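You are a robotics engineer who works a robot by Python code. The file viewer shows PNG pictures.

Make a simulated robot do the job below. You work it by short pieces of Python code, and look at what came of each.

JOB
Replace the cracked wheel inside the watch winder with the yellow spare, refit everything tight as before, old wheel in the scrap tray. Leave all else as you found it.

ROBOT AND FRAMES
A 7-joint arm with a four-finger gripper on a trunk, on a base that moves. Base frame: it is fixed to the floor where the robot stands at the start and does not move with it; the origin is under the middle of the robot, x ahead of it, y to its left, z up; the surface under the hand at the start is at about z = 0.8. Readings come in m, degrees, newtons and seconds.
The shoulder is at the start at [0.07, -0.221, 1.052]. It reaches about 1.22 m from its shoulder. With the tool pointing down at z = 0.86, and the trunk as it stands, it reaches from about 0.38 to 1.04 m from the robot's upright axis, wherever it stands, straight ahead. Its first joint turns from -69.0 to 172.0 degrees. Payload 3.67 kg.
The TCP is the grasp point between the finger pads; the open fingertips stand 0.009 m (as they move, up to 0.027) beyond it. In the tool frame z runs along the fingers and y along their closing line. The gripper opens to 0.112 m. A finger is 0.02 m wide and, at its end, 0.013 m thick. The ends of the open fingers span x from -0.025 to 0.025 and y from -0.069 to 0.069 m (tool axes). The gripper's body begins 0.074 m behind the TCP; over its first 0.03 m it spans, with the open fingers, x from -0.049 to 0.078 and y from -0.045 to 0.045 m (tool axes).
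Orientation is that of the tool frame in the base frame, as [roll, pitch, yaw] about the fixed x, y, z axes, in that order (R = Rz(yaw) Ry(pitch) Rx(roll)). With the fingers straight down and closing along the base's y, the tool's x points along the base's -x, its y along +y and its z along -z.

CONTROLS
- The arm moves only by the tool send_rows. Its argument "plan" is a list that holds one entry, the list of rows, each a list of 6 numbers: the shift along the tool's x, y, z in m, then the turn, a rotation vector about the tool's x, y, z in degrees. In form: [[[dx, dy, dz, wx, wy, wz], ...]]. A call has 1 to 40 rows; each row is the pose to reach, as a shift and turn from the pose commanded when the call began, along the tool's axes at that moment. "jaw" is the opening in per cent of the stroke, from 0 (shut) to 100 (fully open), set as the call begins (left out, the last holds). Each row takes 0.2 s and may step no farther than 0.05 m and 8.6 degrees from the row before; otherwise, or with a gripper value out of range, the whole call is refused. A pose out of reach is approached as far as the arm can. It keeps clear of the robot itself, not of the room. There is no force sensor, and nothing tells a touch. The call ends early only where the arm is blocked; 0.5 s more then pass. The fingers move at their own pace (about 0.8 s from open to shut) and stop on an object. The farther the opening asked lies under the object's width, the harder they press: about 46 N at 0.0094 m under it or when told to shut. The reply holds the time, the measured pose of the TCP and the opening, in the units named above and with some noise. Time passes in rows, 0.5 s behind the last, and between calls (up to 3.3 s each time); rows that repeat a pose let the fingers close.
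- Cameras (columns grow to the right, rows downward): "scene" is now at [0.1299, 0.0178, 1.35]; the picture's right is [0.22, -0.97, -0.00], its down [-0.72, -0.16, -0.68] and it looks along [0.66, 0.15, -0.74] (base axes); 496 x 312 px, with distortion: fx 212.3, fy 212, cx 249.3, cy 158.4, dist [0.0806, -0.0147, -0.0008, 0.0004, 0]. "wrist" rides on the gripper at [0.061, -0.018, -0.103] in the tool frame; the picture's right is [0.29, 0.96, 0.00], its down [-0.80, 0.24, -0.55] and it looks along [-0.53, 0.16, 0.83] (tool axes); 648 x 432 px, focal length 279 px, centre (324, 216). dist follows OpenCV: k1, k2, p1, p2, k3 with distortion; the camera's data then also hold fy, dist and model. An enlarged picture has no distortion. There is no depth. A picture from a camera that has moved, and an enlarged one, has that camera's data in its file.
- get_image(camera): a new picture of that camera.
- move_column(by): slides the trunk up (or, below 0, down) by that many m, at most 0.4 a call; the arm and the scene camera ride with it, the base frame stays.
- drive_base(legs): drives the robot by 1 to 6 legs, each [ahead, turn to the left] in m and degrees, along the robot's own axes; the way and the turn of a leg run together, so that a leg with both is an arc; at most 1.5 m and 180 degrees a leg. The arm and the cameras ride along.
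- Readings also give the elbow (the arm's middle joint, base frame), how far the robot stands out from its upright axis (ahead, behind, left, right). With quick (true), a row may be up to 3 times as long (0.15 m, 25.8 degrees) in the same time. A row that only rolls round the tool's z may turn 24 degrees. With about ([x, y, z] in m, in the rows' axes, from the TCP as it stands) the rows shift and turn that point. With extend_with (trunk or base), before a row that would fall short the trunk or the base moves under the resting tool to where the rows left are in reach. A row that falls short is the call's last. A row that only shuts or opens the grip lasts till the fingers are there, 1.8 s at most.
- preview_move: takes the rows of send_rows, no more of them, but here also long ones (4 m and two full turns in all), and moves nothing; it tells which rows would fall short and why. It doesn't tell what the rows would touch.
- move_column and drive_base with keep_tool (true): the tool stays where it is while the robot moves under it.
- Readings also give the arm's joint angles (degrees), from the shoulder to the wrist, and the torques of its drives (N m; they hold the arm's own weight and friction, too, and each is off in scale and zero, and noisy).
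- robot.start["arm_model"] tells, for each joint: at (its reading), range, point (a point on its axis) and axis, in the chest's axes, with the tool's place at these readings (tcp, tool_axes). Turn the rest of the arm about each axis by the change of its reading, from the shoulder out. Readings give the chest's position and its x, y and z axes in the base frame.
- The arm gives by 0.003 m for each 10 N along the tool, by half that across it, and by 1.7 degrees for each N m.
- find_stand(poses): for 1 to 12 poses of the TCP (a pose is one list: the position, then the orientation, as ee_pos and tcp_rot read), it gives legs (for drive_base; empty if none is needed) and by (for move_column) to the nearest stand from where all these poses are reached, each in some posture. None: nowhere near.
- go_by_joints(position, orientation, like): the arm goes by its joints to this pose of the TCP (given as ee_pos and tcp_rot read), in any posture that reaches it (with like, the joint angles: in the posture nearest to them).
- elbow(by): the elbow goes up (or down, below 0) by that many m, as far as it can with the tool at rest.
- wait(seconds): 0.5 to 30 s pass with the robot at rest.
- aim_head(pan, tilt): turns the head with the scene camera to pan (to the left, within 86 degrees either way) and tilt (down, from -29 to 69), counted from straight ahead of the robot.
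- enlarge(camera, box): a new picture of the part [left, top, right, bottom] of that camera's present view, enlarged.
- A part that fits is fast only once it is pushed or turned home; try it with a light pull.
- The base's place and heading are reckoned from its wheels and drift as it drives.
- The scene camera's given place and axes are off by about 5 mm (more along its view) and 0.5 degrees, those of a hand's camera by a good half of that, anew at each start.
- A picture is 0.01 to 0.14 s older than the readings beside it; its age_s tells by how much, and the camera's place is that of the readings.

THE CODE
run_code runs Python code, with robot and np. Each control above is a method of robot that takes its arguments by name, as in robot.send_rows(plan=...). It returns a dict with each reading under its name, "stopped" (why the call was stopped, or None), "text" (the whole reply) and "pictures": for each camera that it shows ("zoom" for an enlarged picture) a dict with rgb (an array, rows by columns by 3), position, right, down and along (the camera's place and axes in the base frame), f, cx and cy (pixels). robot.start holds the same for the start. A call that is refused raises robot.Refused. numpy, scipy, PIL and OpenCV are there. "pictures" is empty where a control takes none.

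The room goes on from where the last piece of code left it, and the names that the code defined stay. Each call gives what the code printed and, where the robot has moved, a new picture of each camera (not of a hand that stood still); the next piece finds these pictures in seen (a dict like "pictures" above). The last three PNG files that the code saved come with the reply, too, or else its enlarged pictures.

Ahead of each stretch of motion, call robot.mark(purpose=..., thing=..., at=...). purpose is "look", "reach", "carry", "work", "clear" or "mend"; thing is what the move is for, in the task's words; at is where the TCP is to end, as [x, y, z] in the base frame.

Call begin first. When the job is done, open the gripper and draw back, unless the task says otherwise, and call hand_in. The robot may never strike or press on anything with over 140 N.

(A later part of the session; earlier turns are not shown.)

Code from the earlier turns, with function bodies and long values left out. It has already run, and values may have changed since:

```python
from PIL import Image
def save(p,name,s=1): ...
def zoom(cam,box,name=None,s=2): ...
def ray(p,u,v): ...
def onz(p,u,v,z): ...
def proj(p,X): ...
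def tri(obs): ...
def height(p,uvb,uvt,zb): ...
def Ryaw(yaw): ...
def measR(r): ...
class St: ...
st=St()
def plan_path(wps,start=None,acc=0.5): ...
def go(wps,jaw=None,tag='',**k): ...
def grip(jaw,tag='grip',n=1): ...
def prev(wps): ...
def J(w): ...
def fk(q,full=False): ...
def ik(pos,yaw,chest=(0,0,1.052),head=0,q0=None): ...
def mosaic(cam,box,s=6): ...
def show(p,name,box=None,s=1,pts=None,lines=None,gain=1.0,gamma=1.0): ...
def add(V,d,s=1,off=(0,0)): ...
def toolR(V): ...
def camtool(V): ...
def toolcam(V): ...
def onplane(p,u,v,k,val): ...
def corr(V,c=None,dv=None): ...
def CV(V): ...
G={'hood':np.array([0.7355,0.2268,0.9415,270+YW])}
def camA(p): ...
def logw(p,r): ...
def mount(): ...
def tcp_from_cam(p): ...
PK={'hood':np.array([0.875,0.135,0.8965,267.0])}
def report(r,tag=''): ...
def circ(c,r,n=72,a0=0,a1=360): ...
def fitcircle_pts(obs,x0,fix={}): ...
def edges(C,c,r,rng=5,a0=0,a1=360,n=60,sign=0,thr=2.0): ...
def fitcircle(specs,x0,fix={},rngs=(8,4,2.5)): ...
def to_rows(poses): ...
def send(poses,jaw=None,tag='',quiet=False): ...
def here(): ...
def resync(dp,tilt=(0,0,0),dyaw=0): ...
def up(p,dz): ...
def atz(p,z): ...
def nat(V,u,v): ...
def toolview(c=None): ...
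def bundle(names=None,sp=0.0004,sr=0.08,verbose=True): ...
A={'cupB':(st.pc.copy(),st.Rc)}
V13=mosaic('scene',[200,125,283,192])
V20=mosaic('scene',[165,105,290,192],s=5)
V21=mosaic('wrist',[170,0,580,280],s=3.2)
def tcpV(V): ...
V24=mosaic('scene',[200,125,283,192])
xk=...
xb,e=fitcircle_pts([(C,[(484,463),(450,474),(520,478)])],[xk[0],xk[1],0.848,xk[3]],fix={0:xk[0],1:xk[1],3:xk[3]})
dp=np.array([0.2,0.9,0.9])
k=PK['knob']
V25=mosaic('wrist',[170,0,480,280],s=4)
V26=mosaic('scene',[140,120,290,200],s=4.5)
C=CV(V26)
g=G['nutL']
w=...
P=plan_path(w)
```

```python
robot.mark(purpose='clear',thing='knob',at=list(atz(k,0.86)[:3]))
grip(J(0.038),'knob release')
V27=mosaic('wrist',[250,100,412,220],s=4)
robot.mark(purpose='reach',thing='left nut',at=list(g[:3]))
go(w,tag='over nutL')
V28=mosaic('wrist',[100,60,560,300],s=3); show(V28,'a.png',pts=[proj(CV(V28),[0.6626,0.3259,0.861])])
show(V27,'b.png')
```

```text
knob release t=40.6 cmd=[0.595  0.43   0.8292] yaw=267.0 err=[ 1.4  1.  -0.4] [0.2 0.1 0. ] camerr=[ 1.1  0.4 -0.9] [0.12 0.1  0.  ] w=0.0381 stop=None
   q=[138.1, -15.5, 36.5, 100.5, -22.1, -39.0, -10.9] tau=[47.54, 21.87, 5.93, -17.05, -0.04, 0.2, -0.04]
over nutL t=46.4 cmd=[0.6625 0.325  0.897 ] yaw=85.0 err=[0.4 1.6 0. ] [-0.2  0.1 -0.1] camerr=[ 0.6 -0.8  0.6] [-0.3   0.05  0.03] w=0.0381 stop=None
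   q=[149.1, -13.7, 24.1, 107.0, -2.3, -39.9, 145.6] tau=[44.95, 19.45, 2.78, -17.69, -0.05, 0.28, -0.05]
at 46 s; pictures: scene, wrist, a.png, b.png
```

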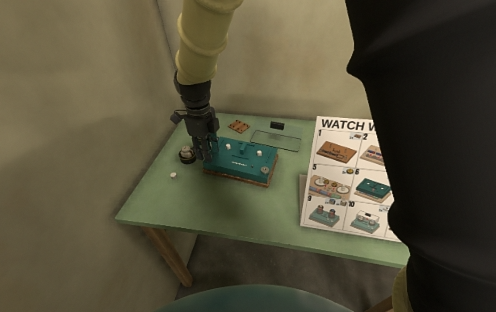

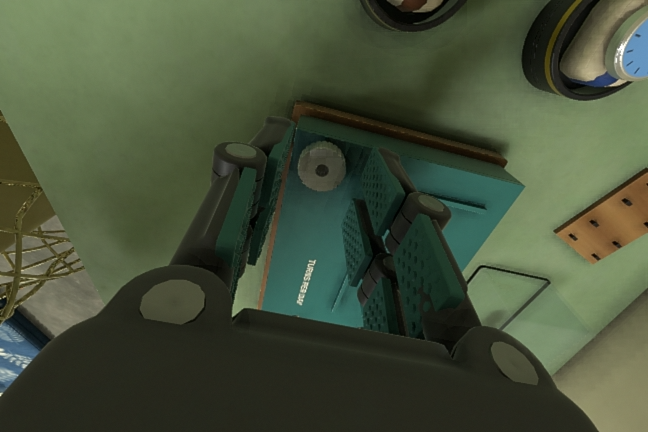

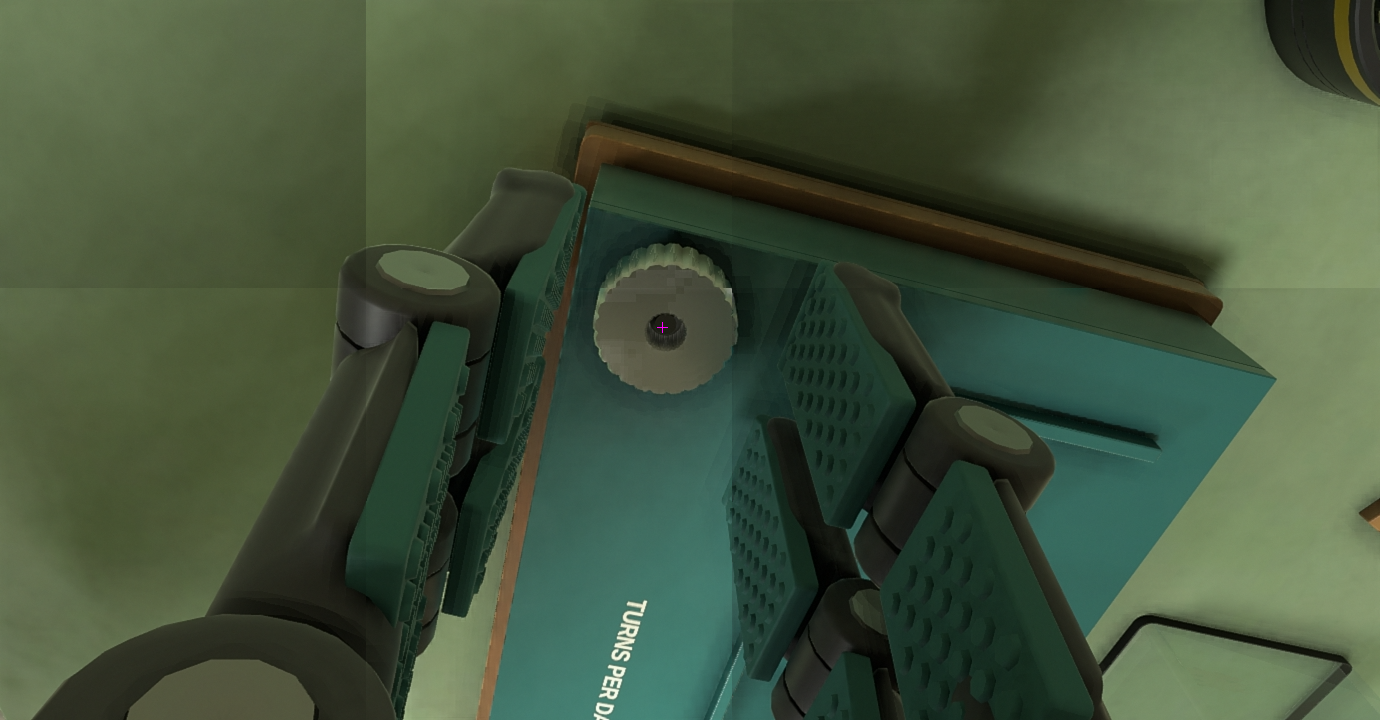

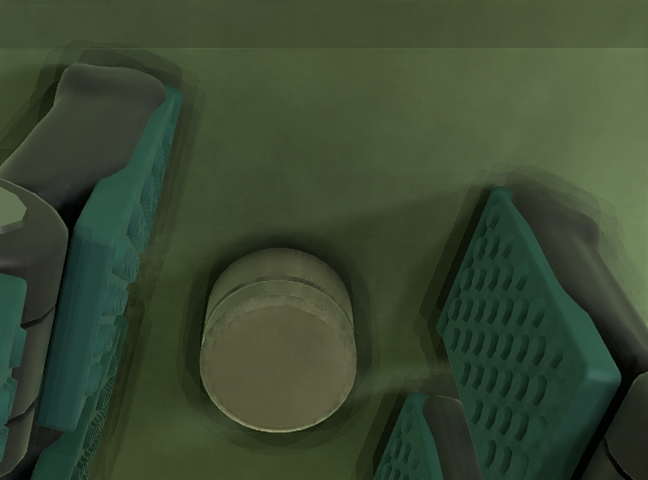

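```python
C=CV(V28); pc,Rc=tcpV(V28)
X=onz(C,665.5,331,0.861); print(X,'rel',(X-pc)*1000, pc)
print('dFL',onz(C,589,205,0.8462),'dBL',onz(C,1276,379,0.8462))
xn,e=fitcircle_pts([(C,[(594,330),(738,328),(666,394),(667,265),(614,375),(717,376),(616,285),(718,286)])],[*X,0.014],fix={2:0.861}); print(xn,e)
xb,e=fitcircle_pts([(C,[(667,243),(630,253),(705,254)])],[*xn[:2],0.849,xn[3]],fix={0:xn[0],1:xn[1],3:xn[3]}); print(xb,e)
```

```text
[0.6633 0.3254 0.861 ] rel [  0.2907   1.2363 -36.6468] [0.6631 0.3242 0.8976]
dFL [0.6457 0.3403 0.8462] dBL [0.7897 0.3347 0.8462]
[0.6635 0.325  0.861  0.0128] 0.8785263023097148
[0.6635 0.325  0.8496 0.0128] 0.15687398060932206
at 46 s; pictures: none, as the robot has not moved
```

```python
G['nutL']=np.array([0.6629,0.3259,0.8772,66.0]); g=G['nutL']
go([(*g,0.05)],tag='nutL down')
grip(0,'nutL grip'); A['nutL']=(st.pc.copy(),st.Rc)
V29=mosaic('wrist',[200,60,560,300],s=3.5); show(V29,'a.png')
def roll(da,dz=0,step=20,tag='roll',ease=True,jaw=None,quiet=False):
    n=max(1,int(np.ceil(abs(da)/step)))
    if ease and n>=4:
        wts=np.r_[0.5,np.ones(n-1),0.5]; f=np.cumsum(wts)/wts.sum()
    else: f=np.arange(1,n+1)/n
    return send([here()+np.array([0,0,dz,da])*x for x in f],jaw=jaw,tag=tag,quiet=quiet)
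robot.mark(purpose='work',thing='left nut',at=list(g[:3]))
roll(40,step=8,ease=False,tag='break loose')
V30=mosaic('scene',[180,125,283,192]); show(V30,'b.png',s=2)
V31=mosaic('wrist',[200,60,560,300],s=3.5); show(V31,'c.png')
```

```text
nutL down t=47.9 cmd=[0.6629 0.3259 0.8772] yaw=66.0 err=[ 1.  -0.1  0.7] [-0.2  0.1 -0. ] camerr=[ 1.  -1.5 -0.5] [-0.21  0.15 -0.05] w=0.0381 stop=None
   q=[147.1, -13.4, 24.4, 107.0, -4.4, -38.2, 166.4] tau=[45.27, 18.54, 2.8, -17.34, -0.03, 0.27, -0.11]
nutL grip t=48.4 cmd=[0.6629 0.3259 0.8772] yaw=66.0 err=[ 0.2  0.6 -0.6] [-0.2  0.2  0.1] camerr=[ 0.8 -1.  -0.8] [-0.2   0.24  0.04] w=0.0235 stop=None
   q=[147.0, -13.3, 24.4, 107.0, -4.4, -38.2, 166.2] tau=[45.56, 19.28, 1.75, -17.14, -0.24, 0.02, 0.17]
break loose t=49.8 cmd=[0.6629 0.3259 0.8772] yaw=106.0 err=[ 0.3  0.5 -0.5] [-0.   0.1  0. ] camerr=[ 0.6 -1.6 -1. ] [-0.13  0.02 -0.01] w=0.0233 stop=None
   q=[143.4, -6.4, 30.2, 107.1, -20.5, -39.8, 139.7] tau=[48.17, 12.16, 4.5, -16.54, -0.2, 0.17, 0.05]
at 50 s; pictures: scene, wrist, a.png, b.png, c.png
```

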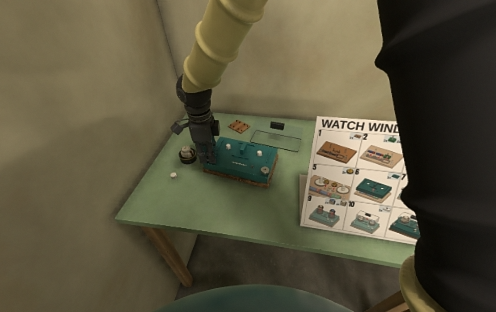

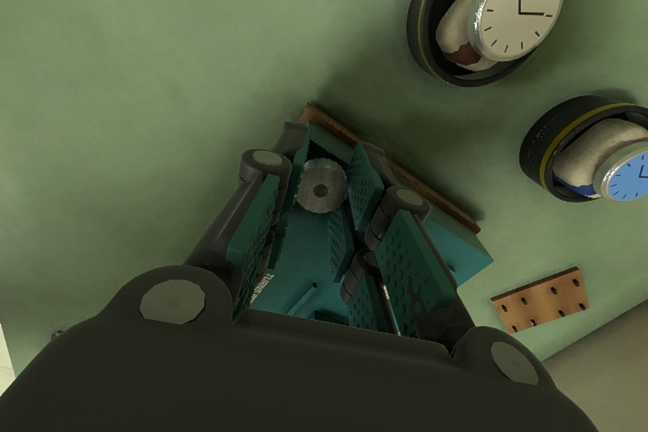

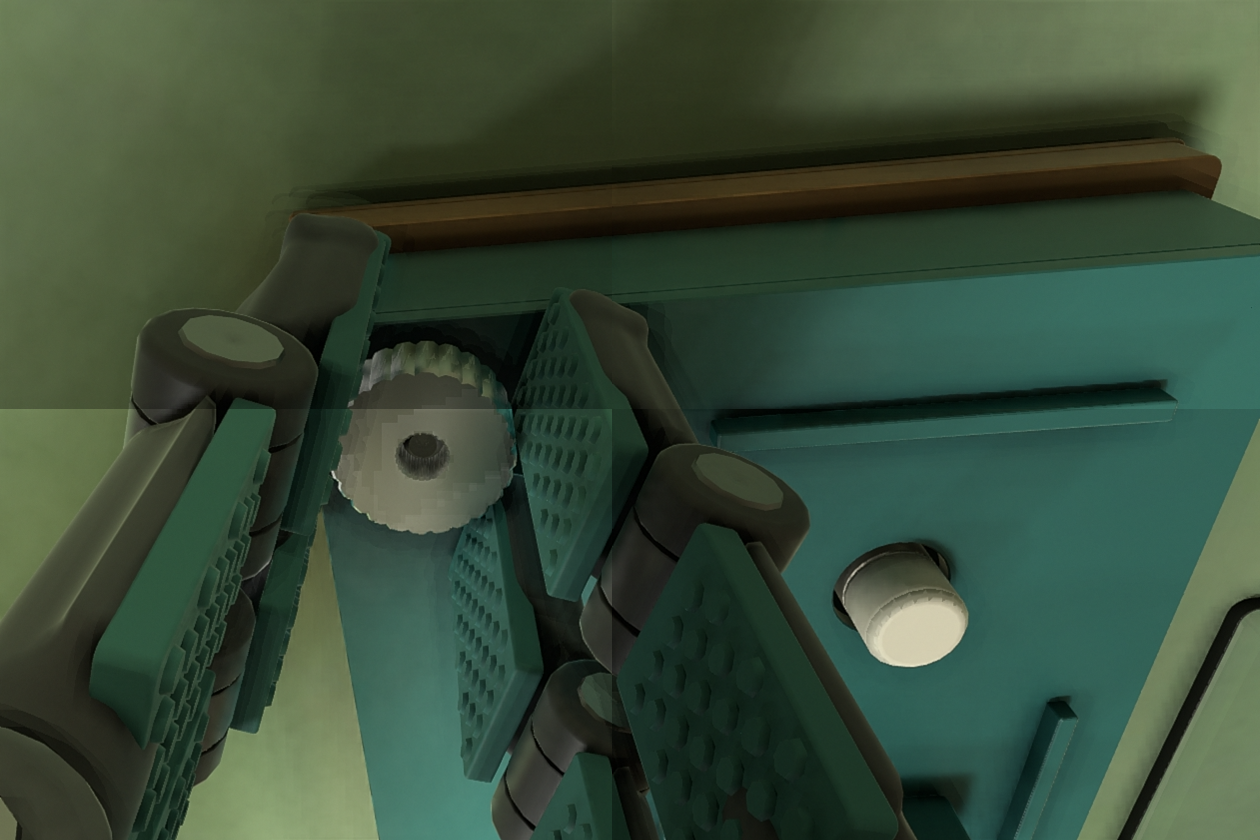

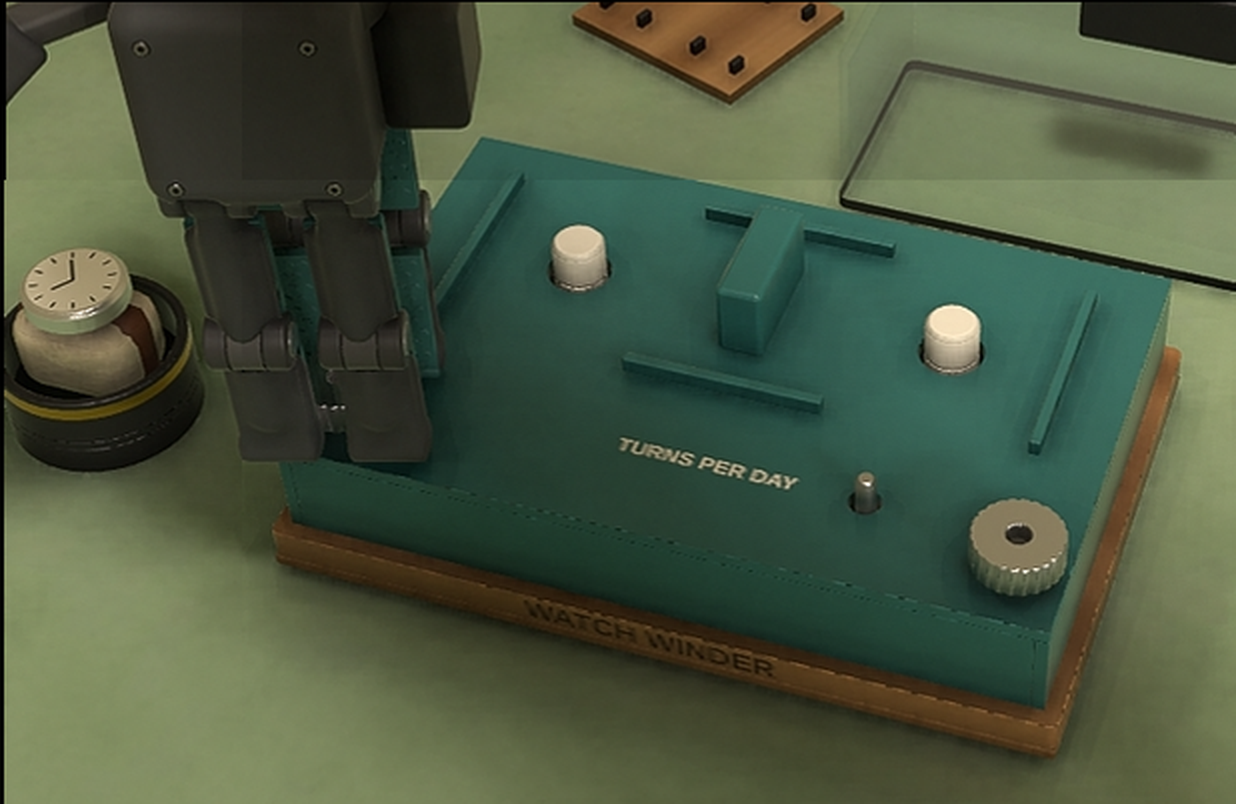

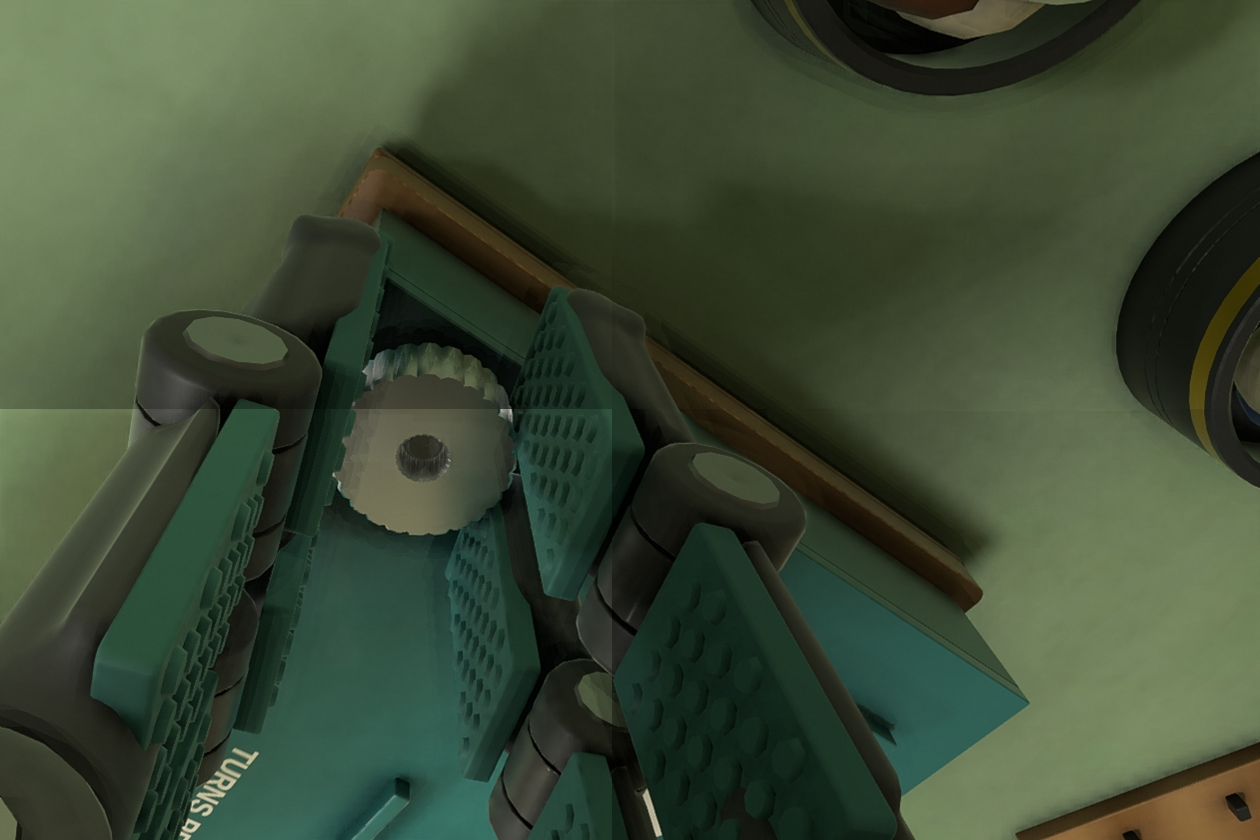

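```python
roll(294,dz=0.001,step=20,tag='unscrew 1')
V32=mosaic('wrist',[150,40,510,300],s=3.5); show(V32,'a.png')
V33=mosaic('scene',[180,125,283,192]); show(V33,'b.png',s=2)
```

```text
unscrew 1 t=53.4 cmd=[0.6629 0.3259 0.8782] yaw=400.0 err=[0.1 1.1 0. ] [ 0.3 -0.1 -0.1] camerr=[-0.1 -0.3 -1.1] [ 0.14 -0.16  0.02] w=0.0233 stop=None
   q=[111.6, 21.0, 70.6, 107.2, -73.5, -73.6, -118.0] tau=[57.33, -0.92, 17.74, -10.25, -0.16, -0.27, -0.05]
at 53 s; pictures: scene, wrist, a.png, b.png
```

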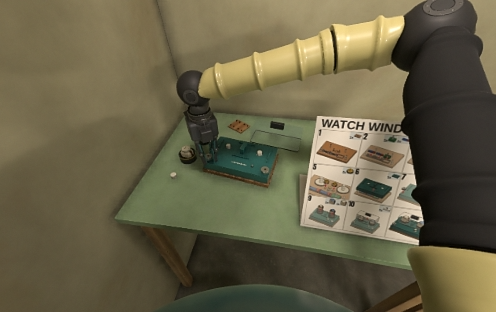

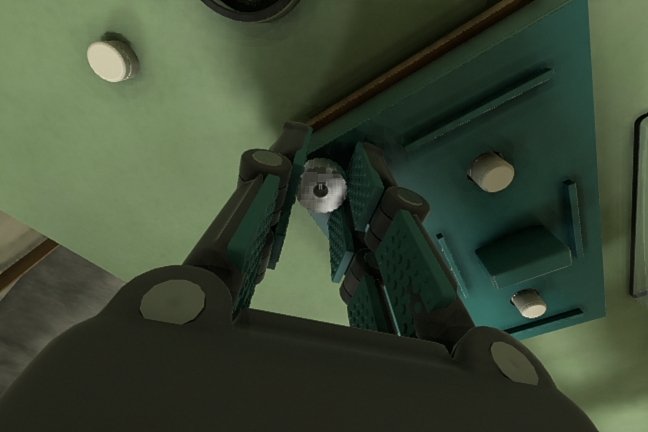

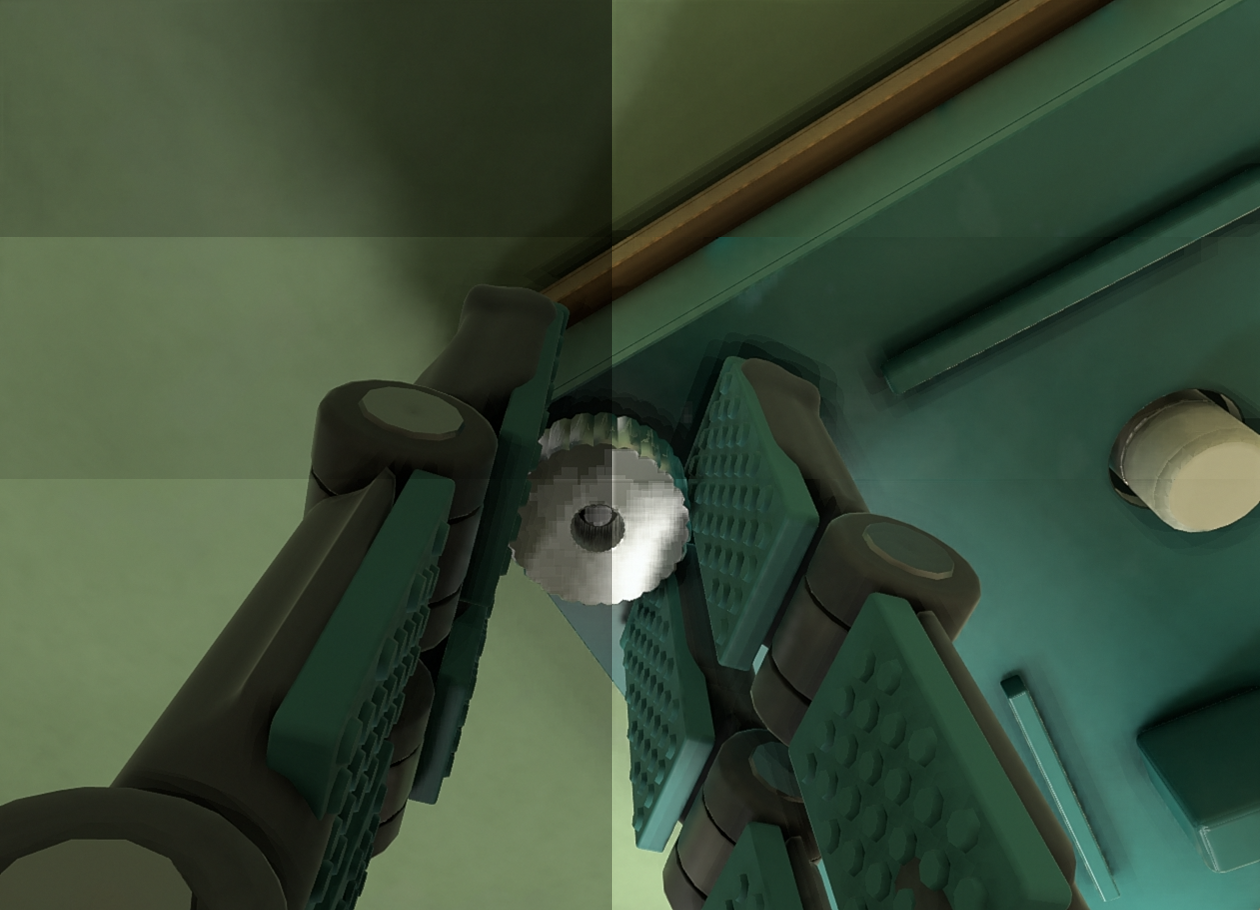

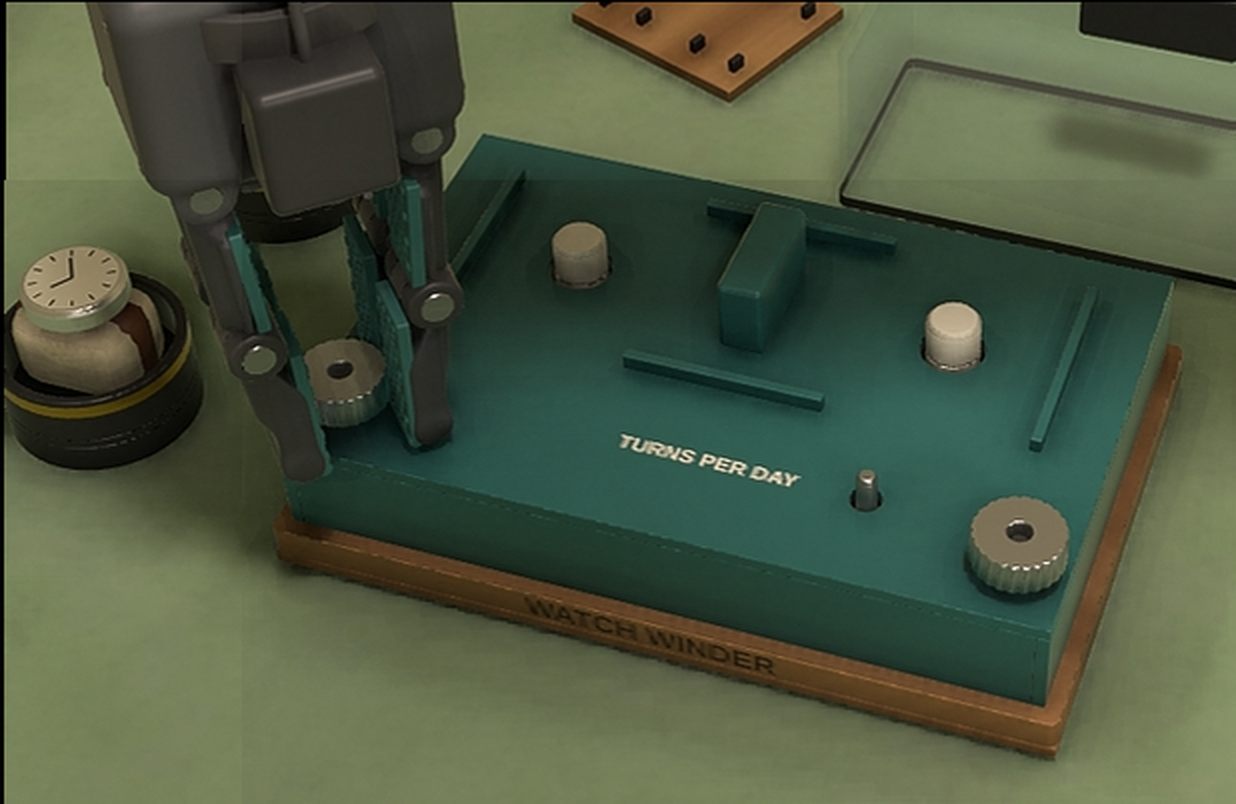

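```python
print(st.last['elbow'],st.last['chest position'])
def crop(V,c,half=30,out=480,gamma=0.7):
    s=V['f']/278.6; u=V['cx']+(c[0]-324)*s; v=V['cy']+(c[1]-216)*s; h=half*s
    im=Image.fromarray((np.clip(V['rgb']/255.,0,1)**gamma*255).astype(np.uint8)).transform((out,out),Image.EXTENT,(u-h,v-h,u+h,v+h),Image.BICUBIC); return im
def strip(ims,name):
    W=sum(i.width for i in ims); o=Image.new('RGB',(W,ims[0].height)); x=0
    for i in ims: o.paste(i,(x,0)); x+=i.width
    o.save(name)
V34=mosaic('wrist',[267,150,375,222],s=6)
strip([crop(V,(321,188),14) for V in (V29,V31,V34)],'a.png')
strip([crop(V,(321,185),32) for V in (V29,V31,V34)],'b.png')
```

```text
[0.7255, -0.1357, 1.2237] [0.0881, 0.0175, 1.051]
at 53 s; pictures: a.png, b.png
```

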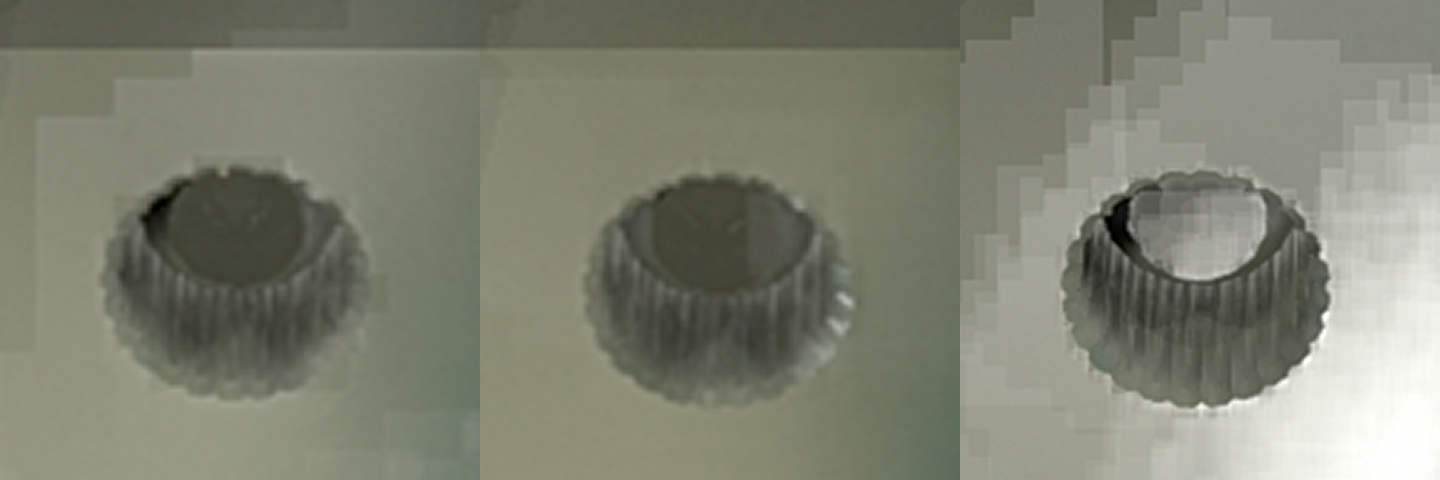

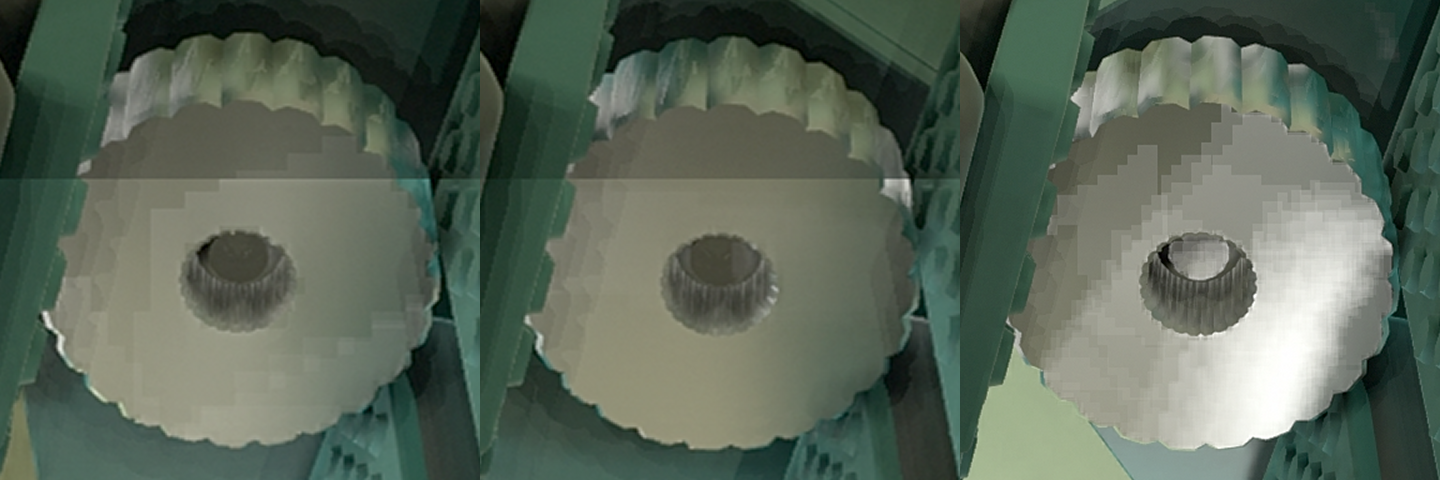

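```python
go([(*up(here(),0.003),0.01)],tag='light pull')
V35=mosaic('wrist',[267,150,375,222],s=6)
strip([crop(V,(321,188),14) for V in (V34,V35)],'a.png')
V36=mosaic('scene',[180,125,283,192]); show(V36,'b.png',s=2)
```

```text
light pull t=54.0 cmd=[0.6629 0.3259 0.8812] yaw=400.0 err=[ 0.1  1.1 -3. ] [ 0.3 -0.1 -0.2] camerr=[-0.2 -0.3 -4. ] [ 0.14 -0.16 -0.08] w=0.0233 stop=None
   q=[111.7, 21.0, 70.5, 107.3, -73.5, -73.6, -117.9] tau=[62.37, -0.73, 21.47, -8.64, 0.36, -0.26, 0.09]
at 54 s; pictures: scene, wrist, a.png, b.png
```

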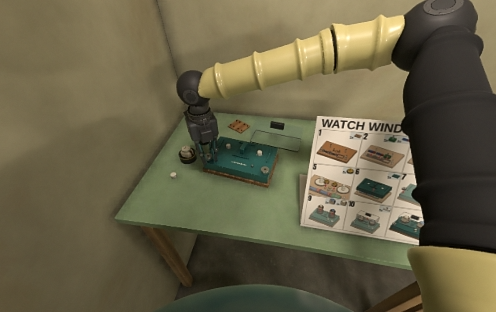

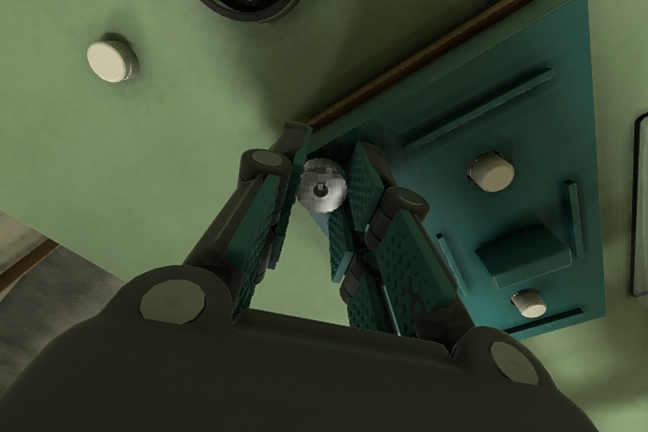

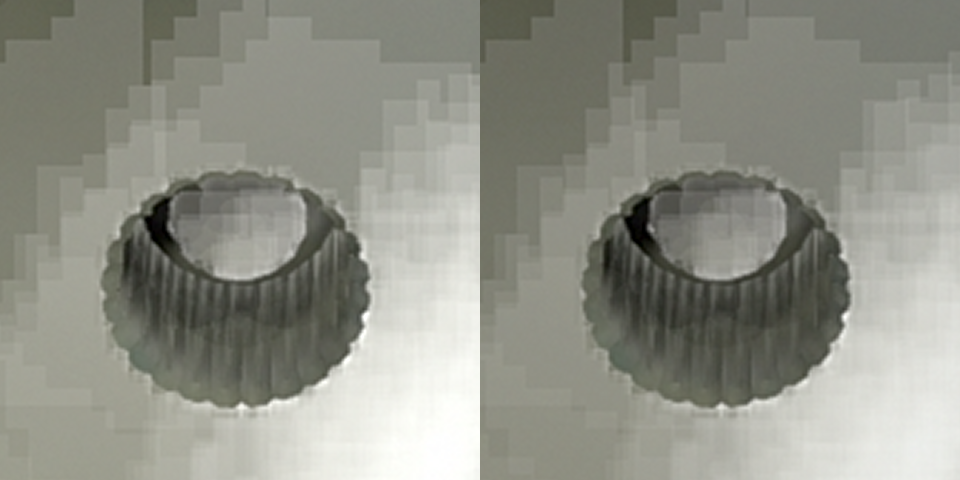

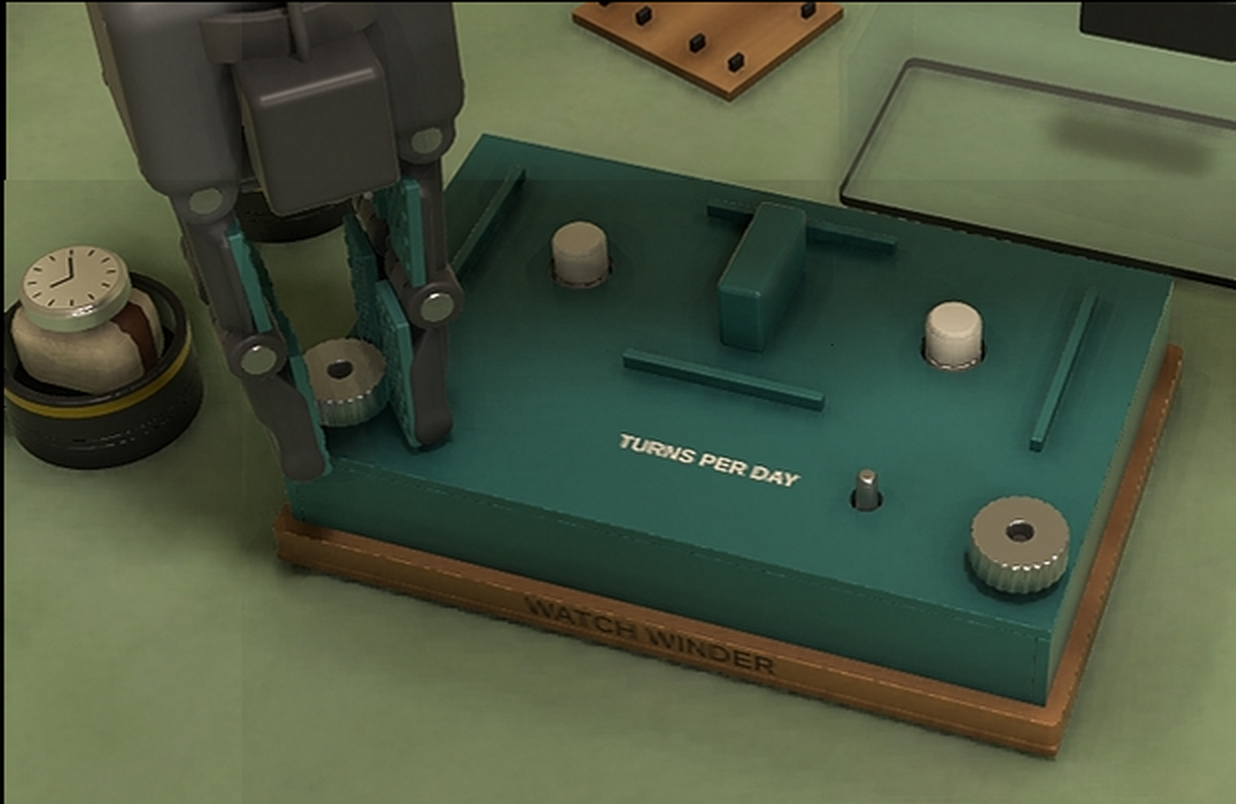

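```python
def rollposes(p0,da,dz=0,step=22):
    n=max(1,int(np.ceil(abs(da)/step))); wts=np.r_[0.5,np.ones(n-1),0.5]; f=np.cumsum(wts)/wts.sum()
    return [np.array(p0)+np.array([0,0,dz,da])*x for x in f]
def windback(yaw,dz=0,wopen=0.034,tag='wind back'):
    p=up(here(),dz)
    r=send([p]+rollposes(p,yaw-st.yaw),jaw=J(wopen),tag=tag); print('   elbow',r['elbow']); return r
windback(75,dz=-0.003)
V37=mosaic('wrist',[267,150,375,222],s=6)
strip([crop(V,(321,185),32) for V in (V29,V34,V37)],'a.png')
```

```text
wind back t=57.8 cmd=[0.6629 0.3259 0.8782] yaw=75.0 err=[ 0.2 -0.7 -0.6] [ 0.1  0.2 -0.2] camerr=[ 0.3 -1.   0.4] [ 0.05  0.18 -0.27] w=0.034 stop=None
   q=[146.0, -10.8, 26.3, 107.2, -9.8, -38.3, 162.1] tau=[46.74, 17.29, 3.98, -17.68, -0.09, 0.35, 0.04]
   elbow [0.4805, 0.055, 1.4559]
at 58 s; pictures: scene, wrist, a.png
```

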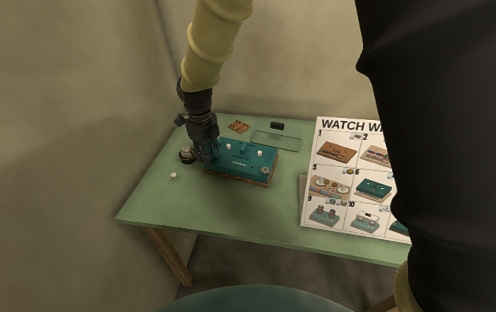

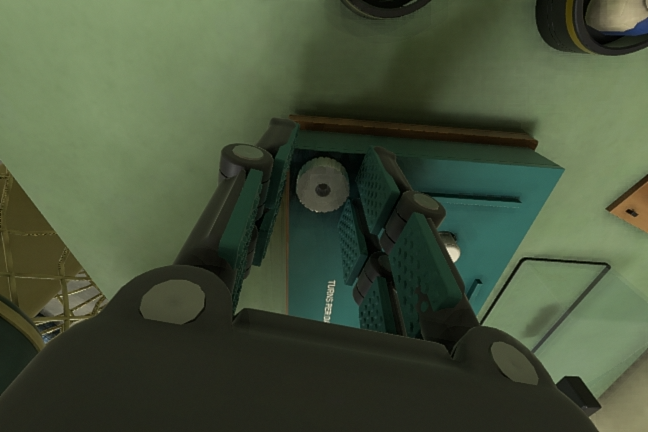

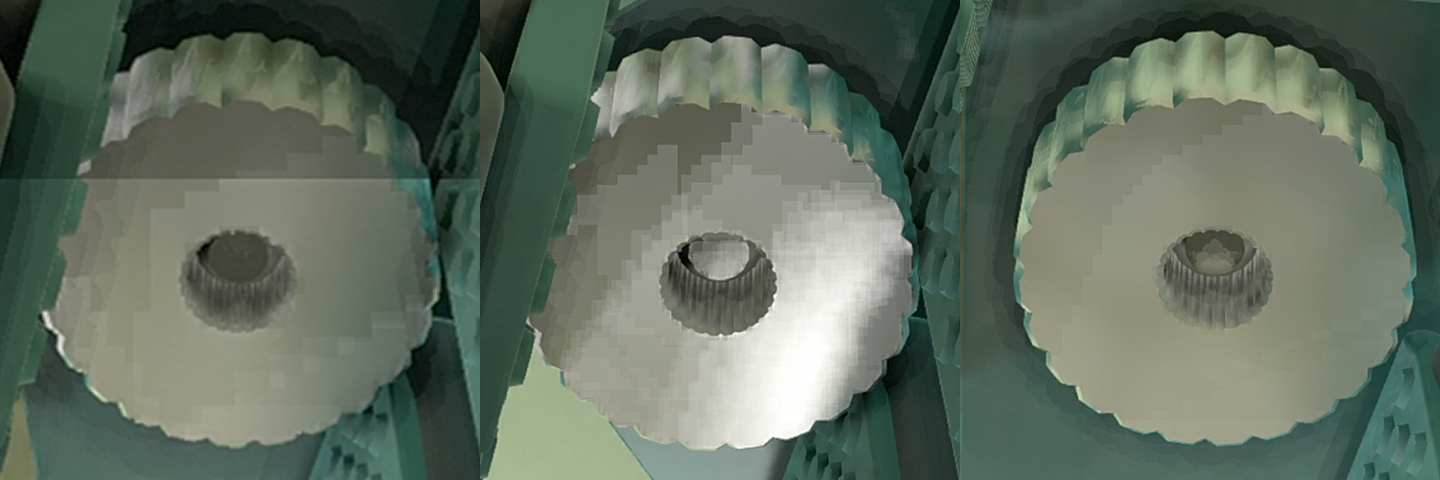

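```python
TURN={'nutL':334}
def stroke(name,to=400,dz=0.003):
    grip(0,name+' grip')
    da=to-st.yaw
    r=send(rollposes(here(),da,dz,step=20),tag=name+' stroke'); TURN[name]=TURN.get(name,0)+da; print('   elbow',r['elbow'],'total',TURN[name])
    return mosaic('wrist',[267,150,375,222],s=6)
V38=stroke('nutL')
strip([crop(V,(321,188),14) for V in (V29,V34,V38)],'a.png')
```

```text
nutL grip t=58.4 cmd=[0.6629 0.3259 0.8782] yaw=75.0 err=[ 0.6 -0.3 -0.7] [-0.   0.2 -0.2] camerr=[ 0.8 -0.6  0.3] [-0.    0.15 -0.26] w=0.0226 stop=None
   q=[145.9, -10.9, 26.3, 107.1, -9.8, -38.4, 162.1] tau=[45.73, 16.1, 3.95, -15.99, 0.06, 0.13, -0.03]
nutL stroke t=62.4 cmd=[0.6629 0.3259 0.8812] yaw=400.0 err=[ 0.8  0.  -2.6] [ 0.1 -0.   0. ] camerr=[ 1.  -1.4 -1.5] [ 0.14 -0.02  0.12] w=0.0226 stop=None
   q=[111.0, 21.2, 71.3, 107.3, -74.1, -74.2, -117.8] tau=[63.95, -1.01, 21.3, -10.62, -0.09, -0.01, 0.1]
   elbow [0.7273, -0.1384, 1.222] total 659.0
at 62 s; pictures: scene, wrist, a.png
```

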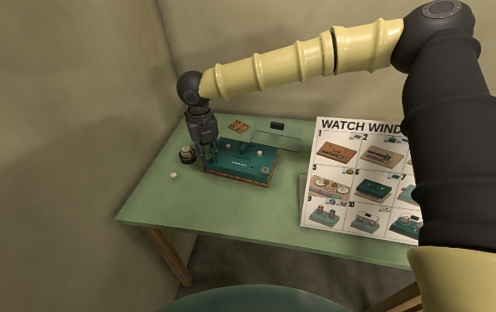

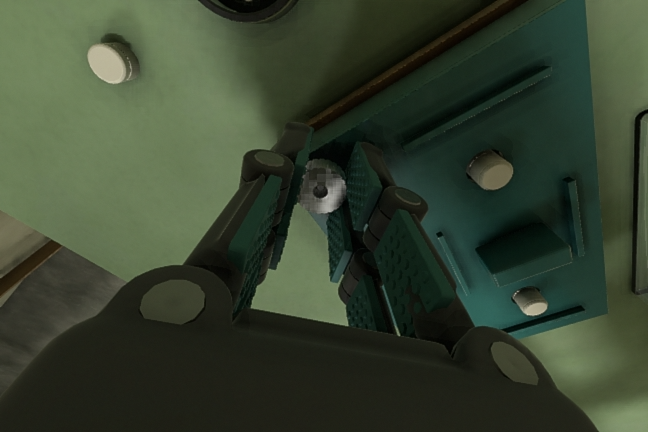

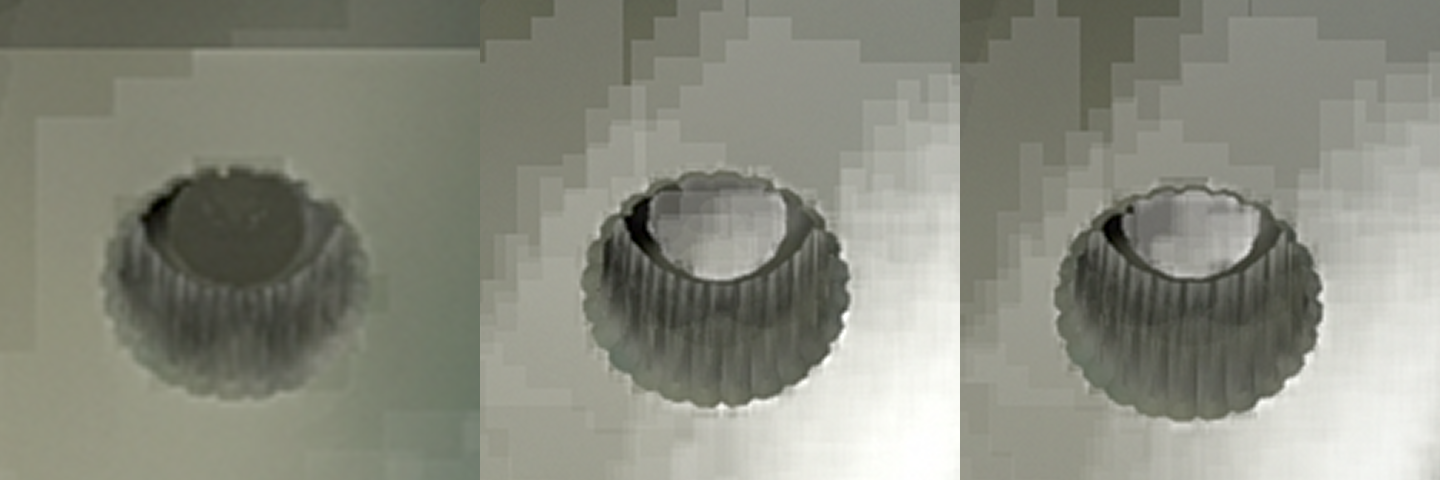

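```python
NV=[V38]
for i in range(2):
    windback(75,dz=-0.0021)
    V=stroke('nutL'); NV.append(V)
    ez=(st.last['ee_pos'][2]+st.pc[2])/2-st.p[2]
    print('ez',ez)
    if ez>-0.0012 or st.last['joint torques'][0]<60.5: break
strip([crop(V,(321,188),14) for V in NV[-3:]],'a.png')
```

```text
wind back t=66.3 cmd=[0.6629 0.3259 0.8791] yaw=75.0 err=[ 1.   1.7 -0.1] [-0.1  0.1 -0.1] camerr=[ 0.6 -0.2 -0.2] [-0.14  0.08 -0.04] w=0.0337 stop=None
   q=[145.6, -10.0, 27.1, 106.9, -11.8, -38.8, 163.6] tau=[46.05, 15.97, 4.36, -17.23, -0.05, 0.32, 0.01]
   elbow [0.4855, 0.0529, 1.4526]
nutL grip t=67.1 cmd=[0.6629 0.3259 0.8791] yaw=75.0 err=[ 1.3  1.5 -0.5] [-0.1  0.   0. ] camerr=[ 0.8 -0.4 -0.6] [-0.15  0.05 -0.  ] w=0.0218 stop=None
   q=[145.5, -10.0, 27.0, 107.0, -11.8, -38.7, 163.6] tau=[47.38, 15.44, 4.55, -17.79, 0.04, 0.32, 0.07]
nutL stroke t=71.1 cmd=[0.6629 0.3259 0.8821] yaw=400.0 err=[ 0.4  0.9 -3.6] [ 0.3 -0.   0.1] camerr=[-1.   0.4 -2.9] [ 0.25 -0.02 -0.03] w=0.0217 stop=None
   q=[111.1, 21.2, 71.3, 107.3, -74.0, -74.2, -117.9] tau=[63.67, -1.06, 21.18, -10.05, -0.03, -0.18, 0.0]
   elbow [0.7253, -0.139, 1.2193] total 984.0
ez -0.0032259839955693925
wind back t=75.1 cmd=[0.6629 0.3259 0.88  ] yaw=75.0 err=[0.  1.1 0. ] [-0.2  0.1 -0.1] camerr=[-0.1 -0.5 -0.2] [-0.23  0.01 -0.14] w=0.0342 stop=None
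   q=[145.8, -10.3, 26.9, 107.0, -11.4, -38.8, 163.4] tau=[45.91, 16.51, 4.23, -17.07, -0.06, 0.25, -0.08]
   elbow [0.4833, 0.0509, 1.4525]
nutL grip t=75.9 cmd=[0.6629 0.3259 0.88  ] yaw=75.0 err=[-0.2  0.9 -0.3] [-0.2  0.1 -0. ] camerr=[-0.4 -0.6 -0.4] [-0.21  0.05 -0.04] w=0.0226 stop=None
   q=[145.7, -10.2, 26.9, 107.0, -11.5, -38.8, 163.3] tau=[46.59, 17.91, 3.38, -17.84, -0.16, 0.53, 0.04]
nutL stroke t=79.9 cmd=[0.6629 0.3259 0.883 ] yaw=400.0 err=[ 0.9 -0.1 -2.9] [-0.  -0.1 -0. ] camerr=[ 0.1 -1.4 -1.5] [ 0.02 -0.1  -0.03] w=0.0219 stop=None
   q=[111.0, 21.2, 71.6, 107.3, -74.0, -74.6, -117.8] tau=[63.1, -2.03, 23.51, -9.84, 0.14, 0.88, 0.11]
   elbow [0.7253, -0.1353, 1.2186] total 1309.0
ez -0.0022107452698152397
at 80 s; pictures: scene, wrist, a.png
```

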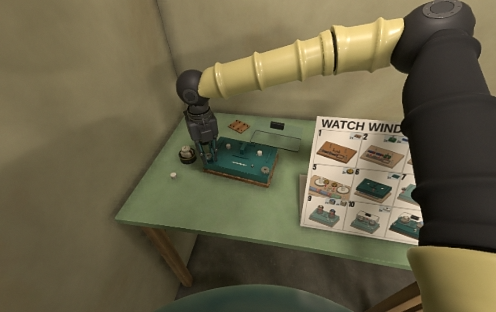

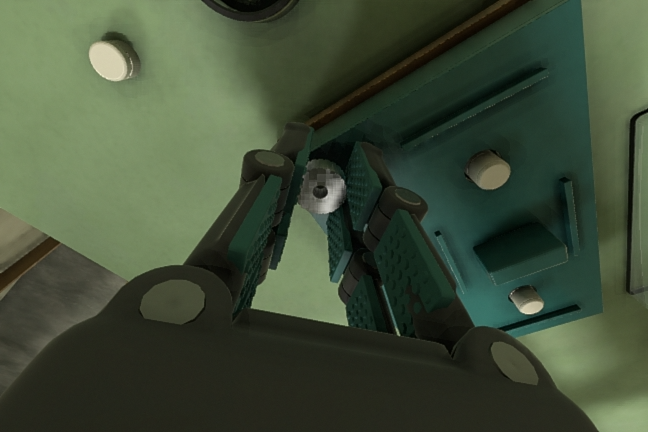

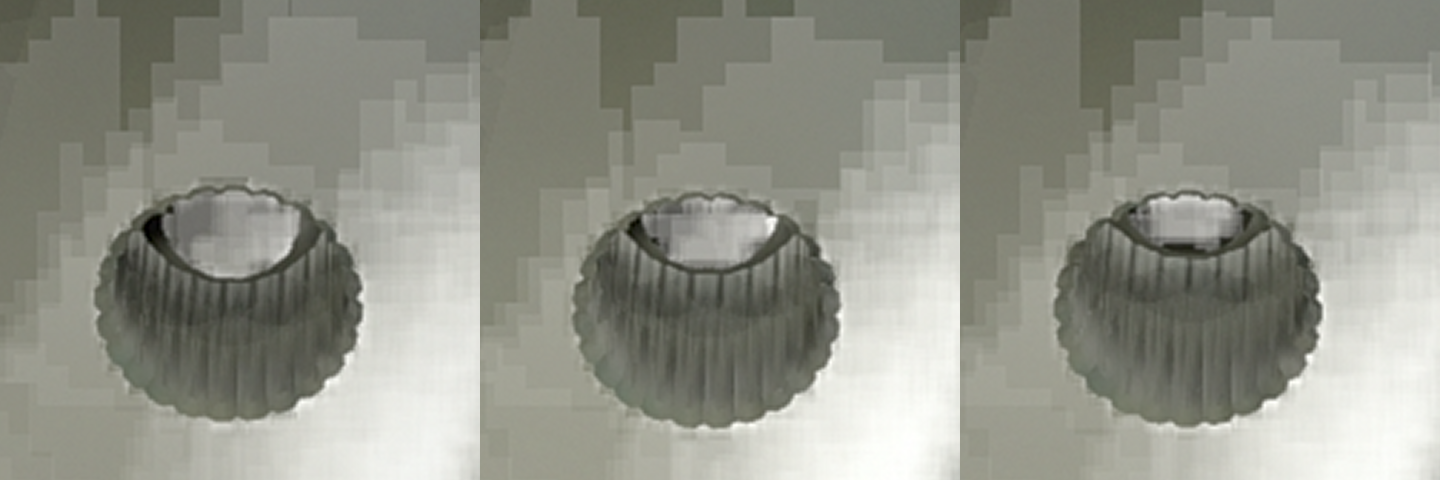

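```python
for i in range(2):
    windback(75,dz=-0.0021)
    V=stroke('nutL'); NV.append(V)
    ez=(st.last['ee_pos'][2]+st.pc[2])/2-st.p[2]
    print('ez',ez)
    if ez>-0.0014 or st.last['joint torques'][0]<61: break
strip([crop(V,(321,188),14) for V in NV[-3:]],'a.png')
V=mosaic('scene',[180,125,283,192]); show(V,'b.png',s=2)
```

```text
wind back t=83.8 cmd=[0.6629 0.3259 0.8809] yaw=75.0 err=[ 0.  -1.5  0.2] [ 0.   0.1 -0.3] camerr=[-0.4 -1.8 -0.3] [-0.01  0.09 -0.23] w=0.0331 stop=None
   q=[146.2, -10.7, 26.5, 107.2, -10.2, -38.5, 162.6] tau=[46.8, 17.01, 3.99, -17.24, -0.03, 0.27, -0.06]
   elbow [0.4826, 0.0541, 1.4555]
nutL grip t=84.3 cmd=[0.6629 0.3259 0.8809] yaw=75.0 err=[ 0.5 -1.4 -0.2] [ 0.   0.  -0.3] camerr=[-0.  -1.6 -0.8] [-0.06  0.03 -0.22] w=0.0225 stop=None
   q=[146.1, -10.7, 26.5, 107.1, -10.2, -38.5, 162.6] tau=[45.91, 16.82, 4.63, -18.15, 0.22, 0.5, -0.03]
nutL stroke t=88.3 cmd=[0.6629 0.3259 0.8839] yaw=400.0 err=[ 0.5 -0.2 -0.3] [-0.1  0.2  0.2] camerr=[ 1.1 -1.2 -0.1] [-0.16  0.17  0.14] w=0.0225 stop=None
   q=[111.5, 21.1, 71.2, 107.1, -73.3, -74.4, -118.4] tau=[57.22, -1.33, 18.85, -9.14, -0.09, 0.14, 0.03]
   elbow [0.723, -0.1387, 1.2234] total 1634.0
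ez -0.00018105946387614313
at 88 s; pictures: scene, wrist, a.png, b.png
```

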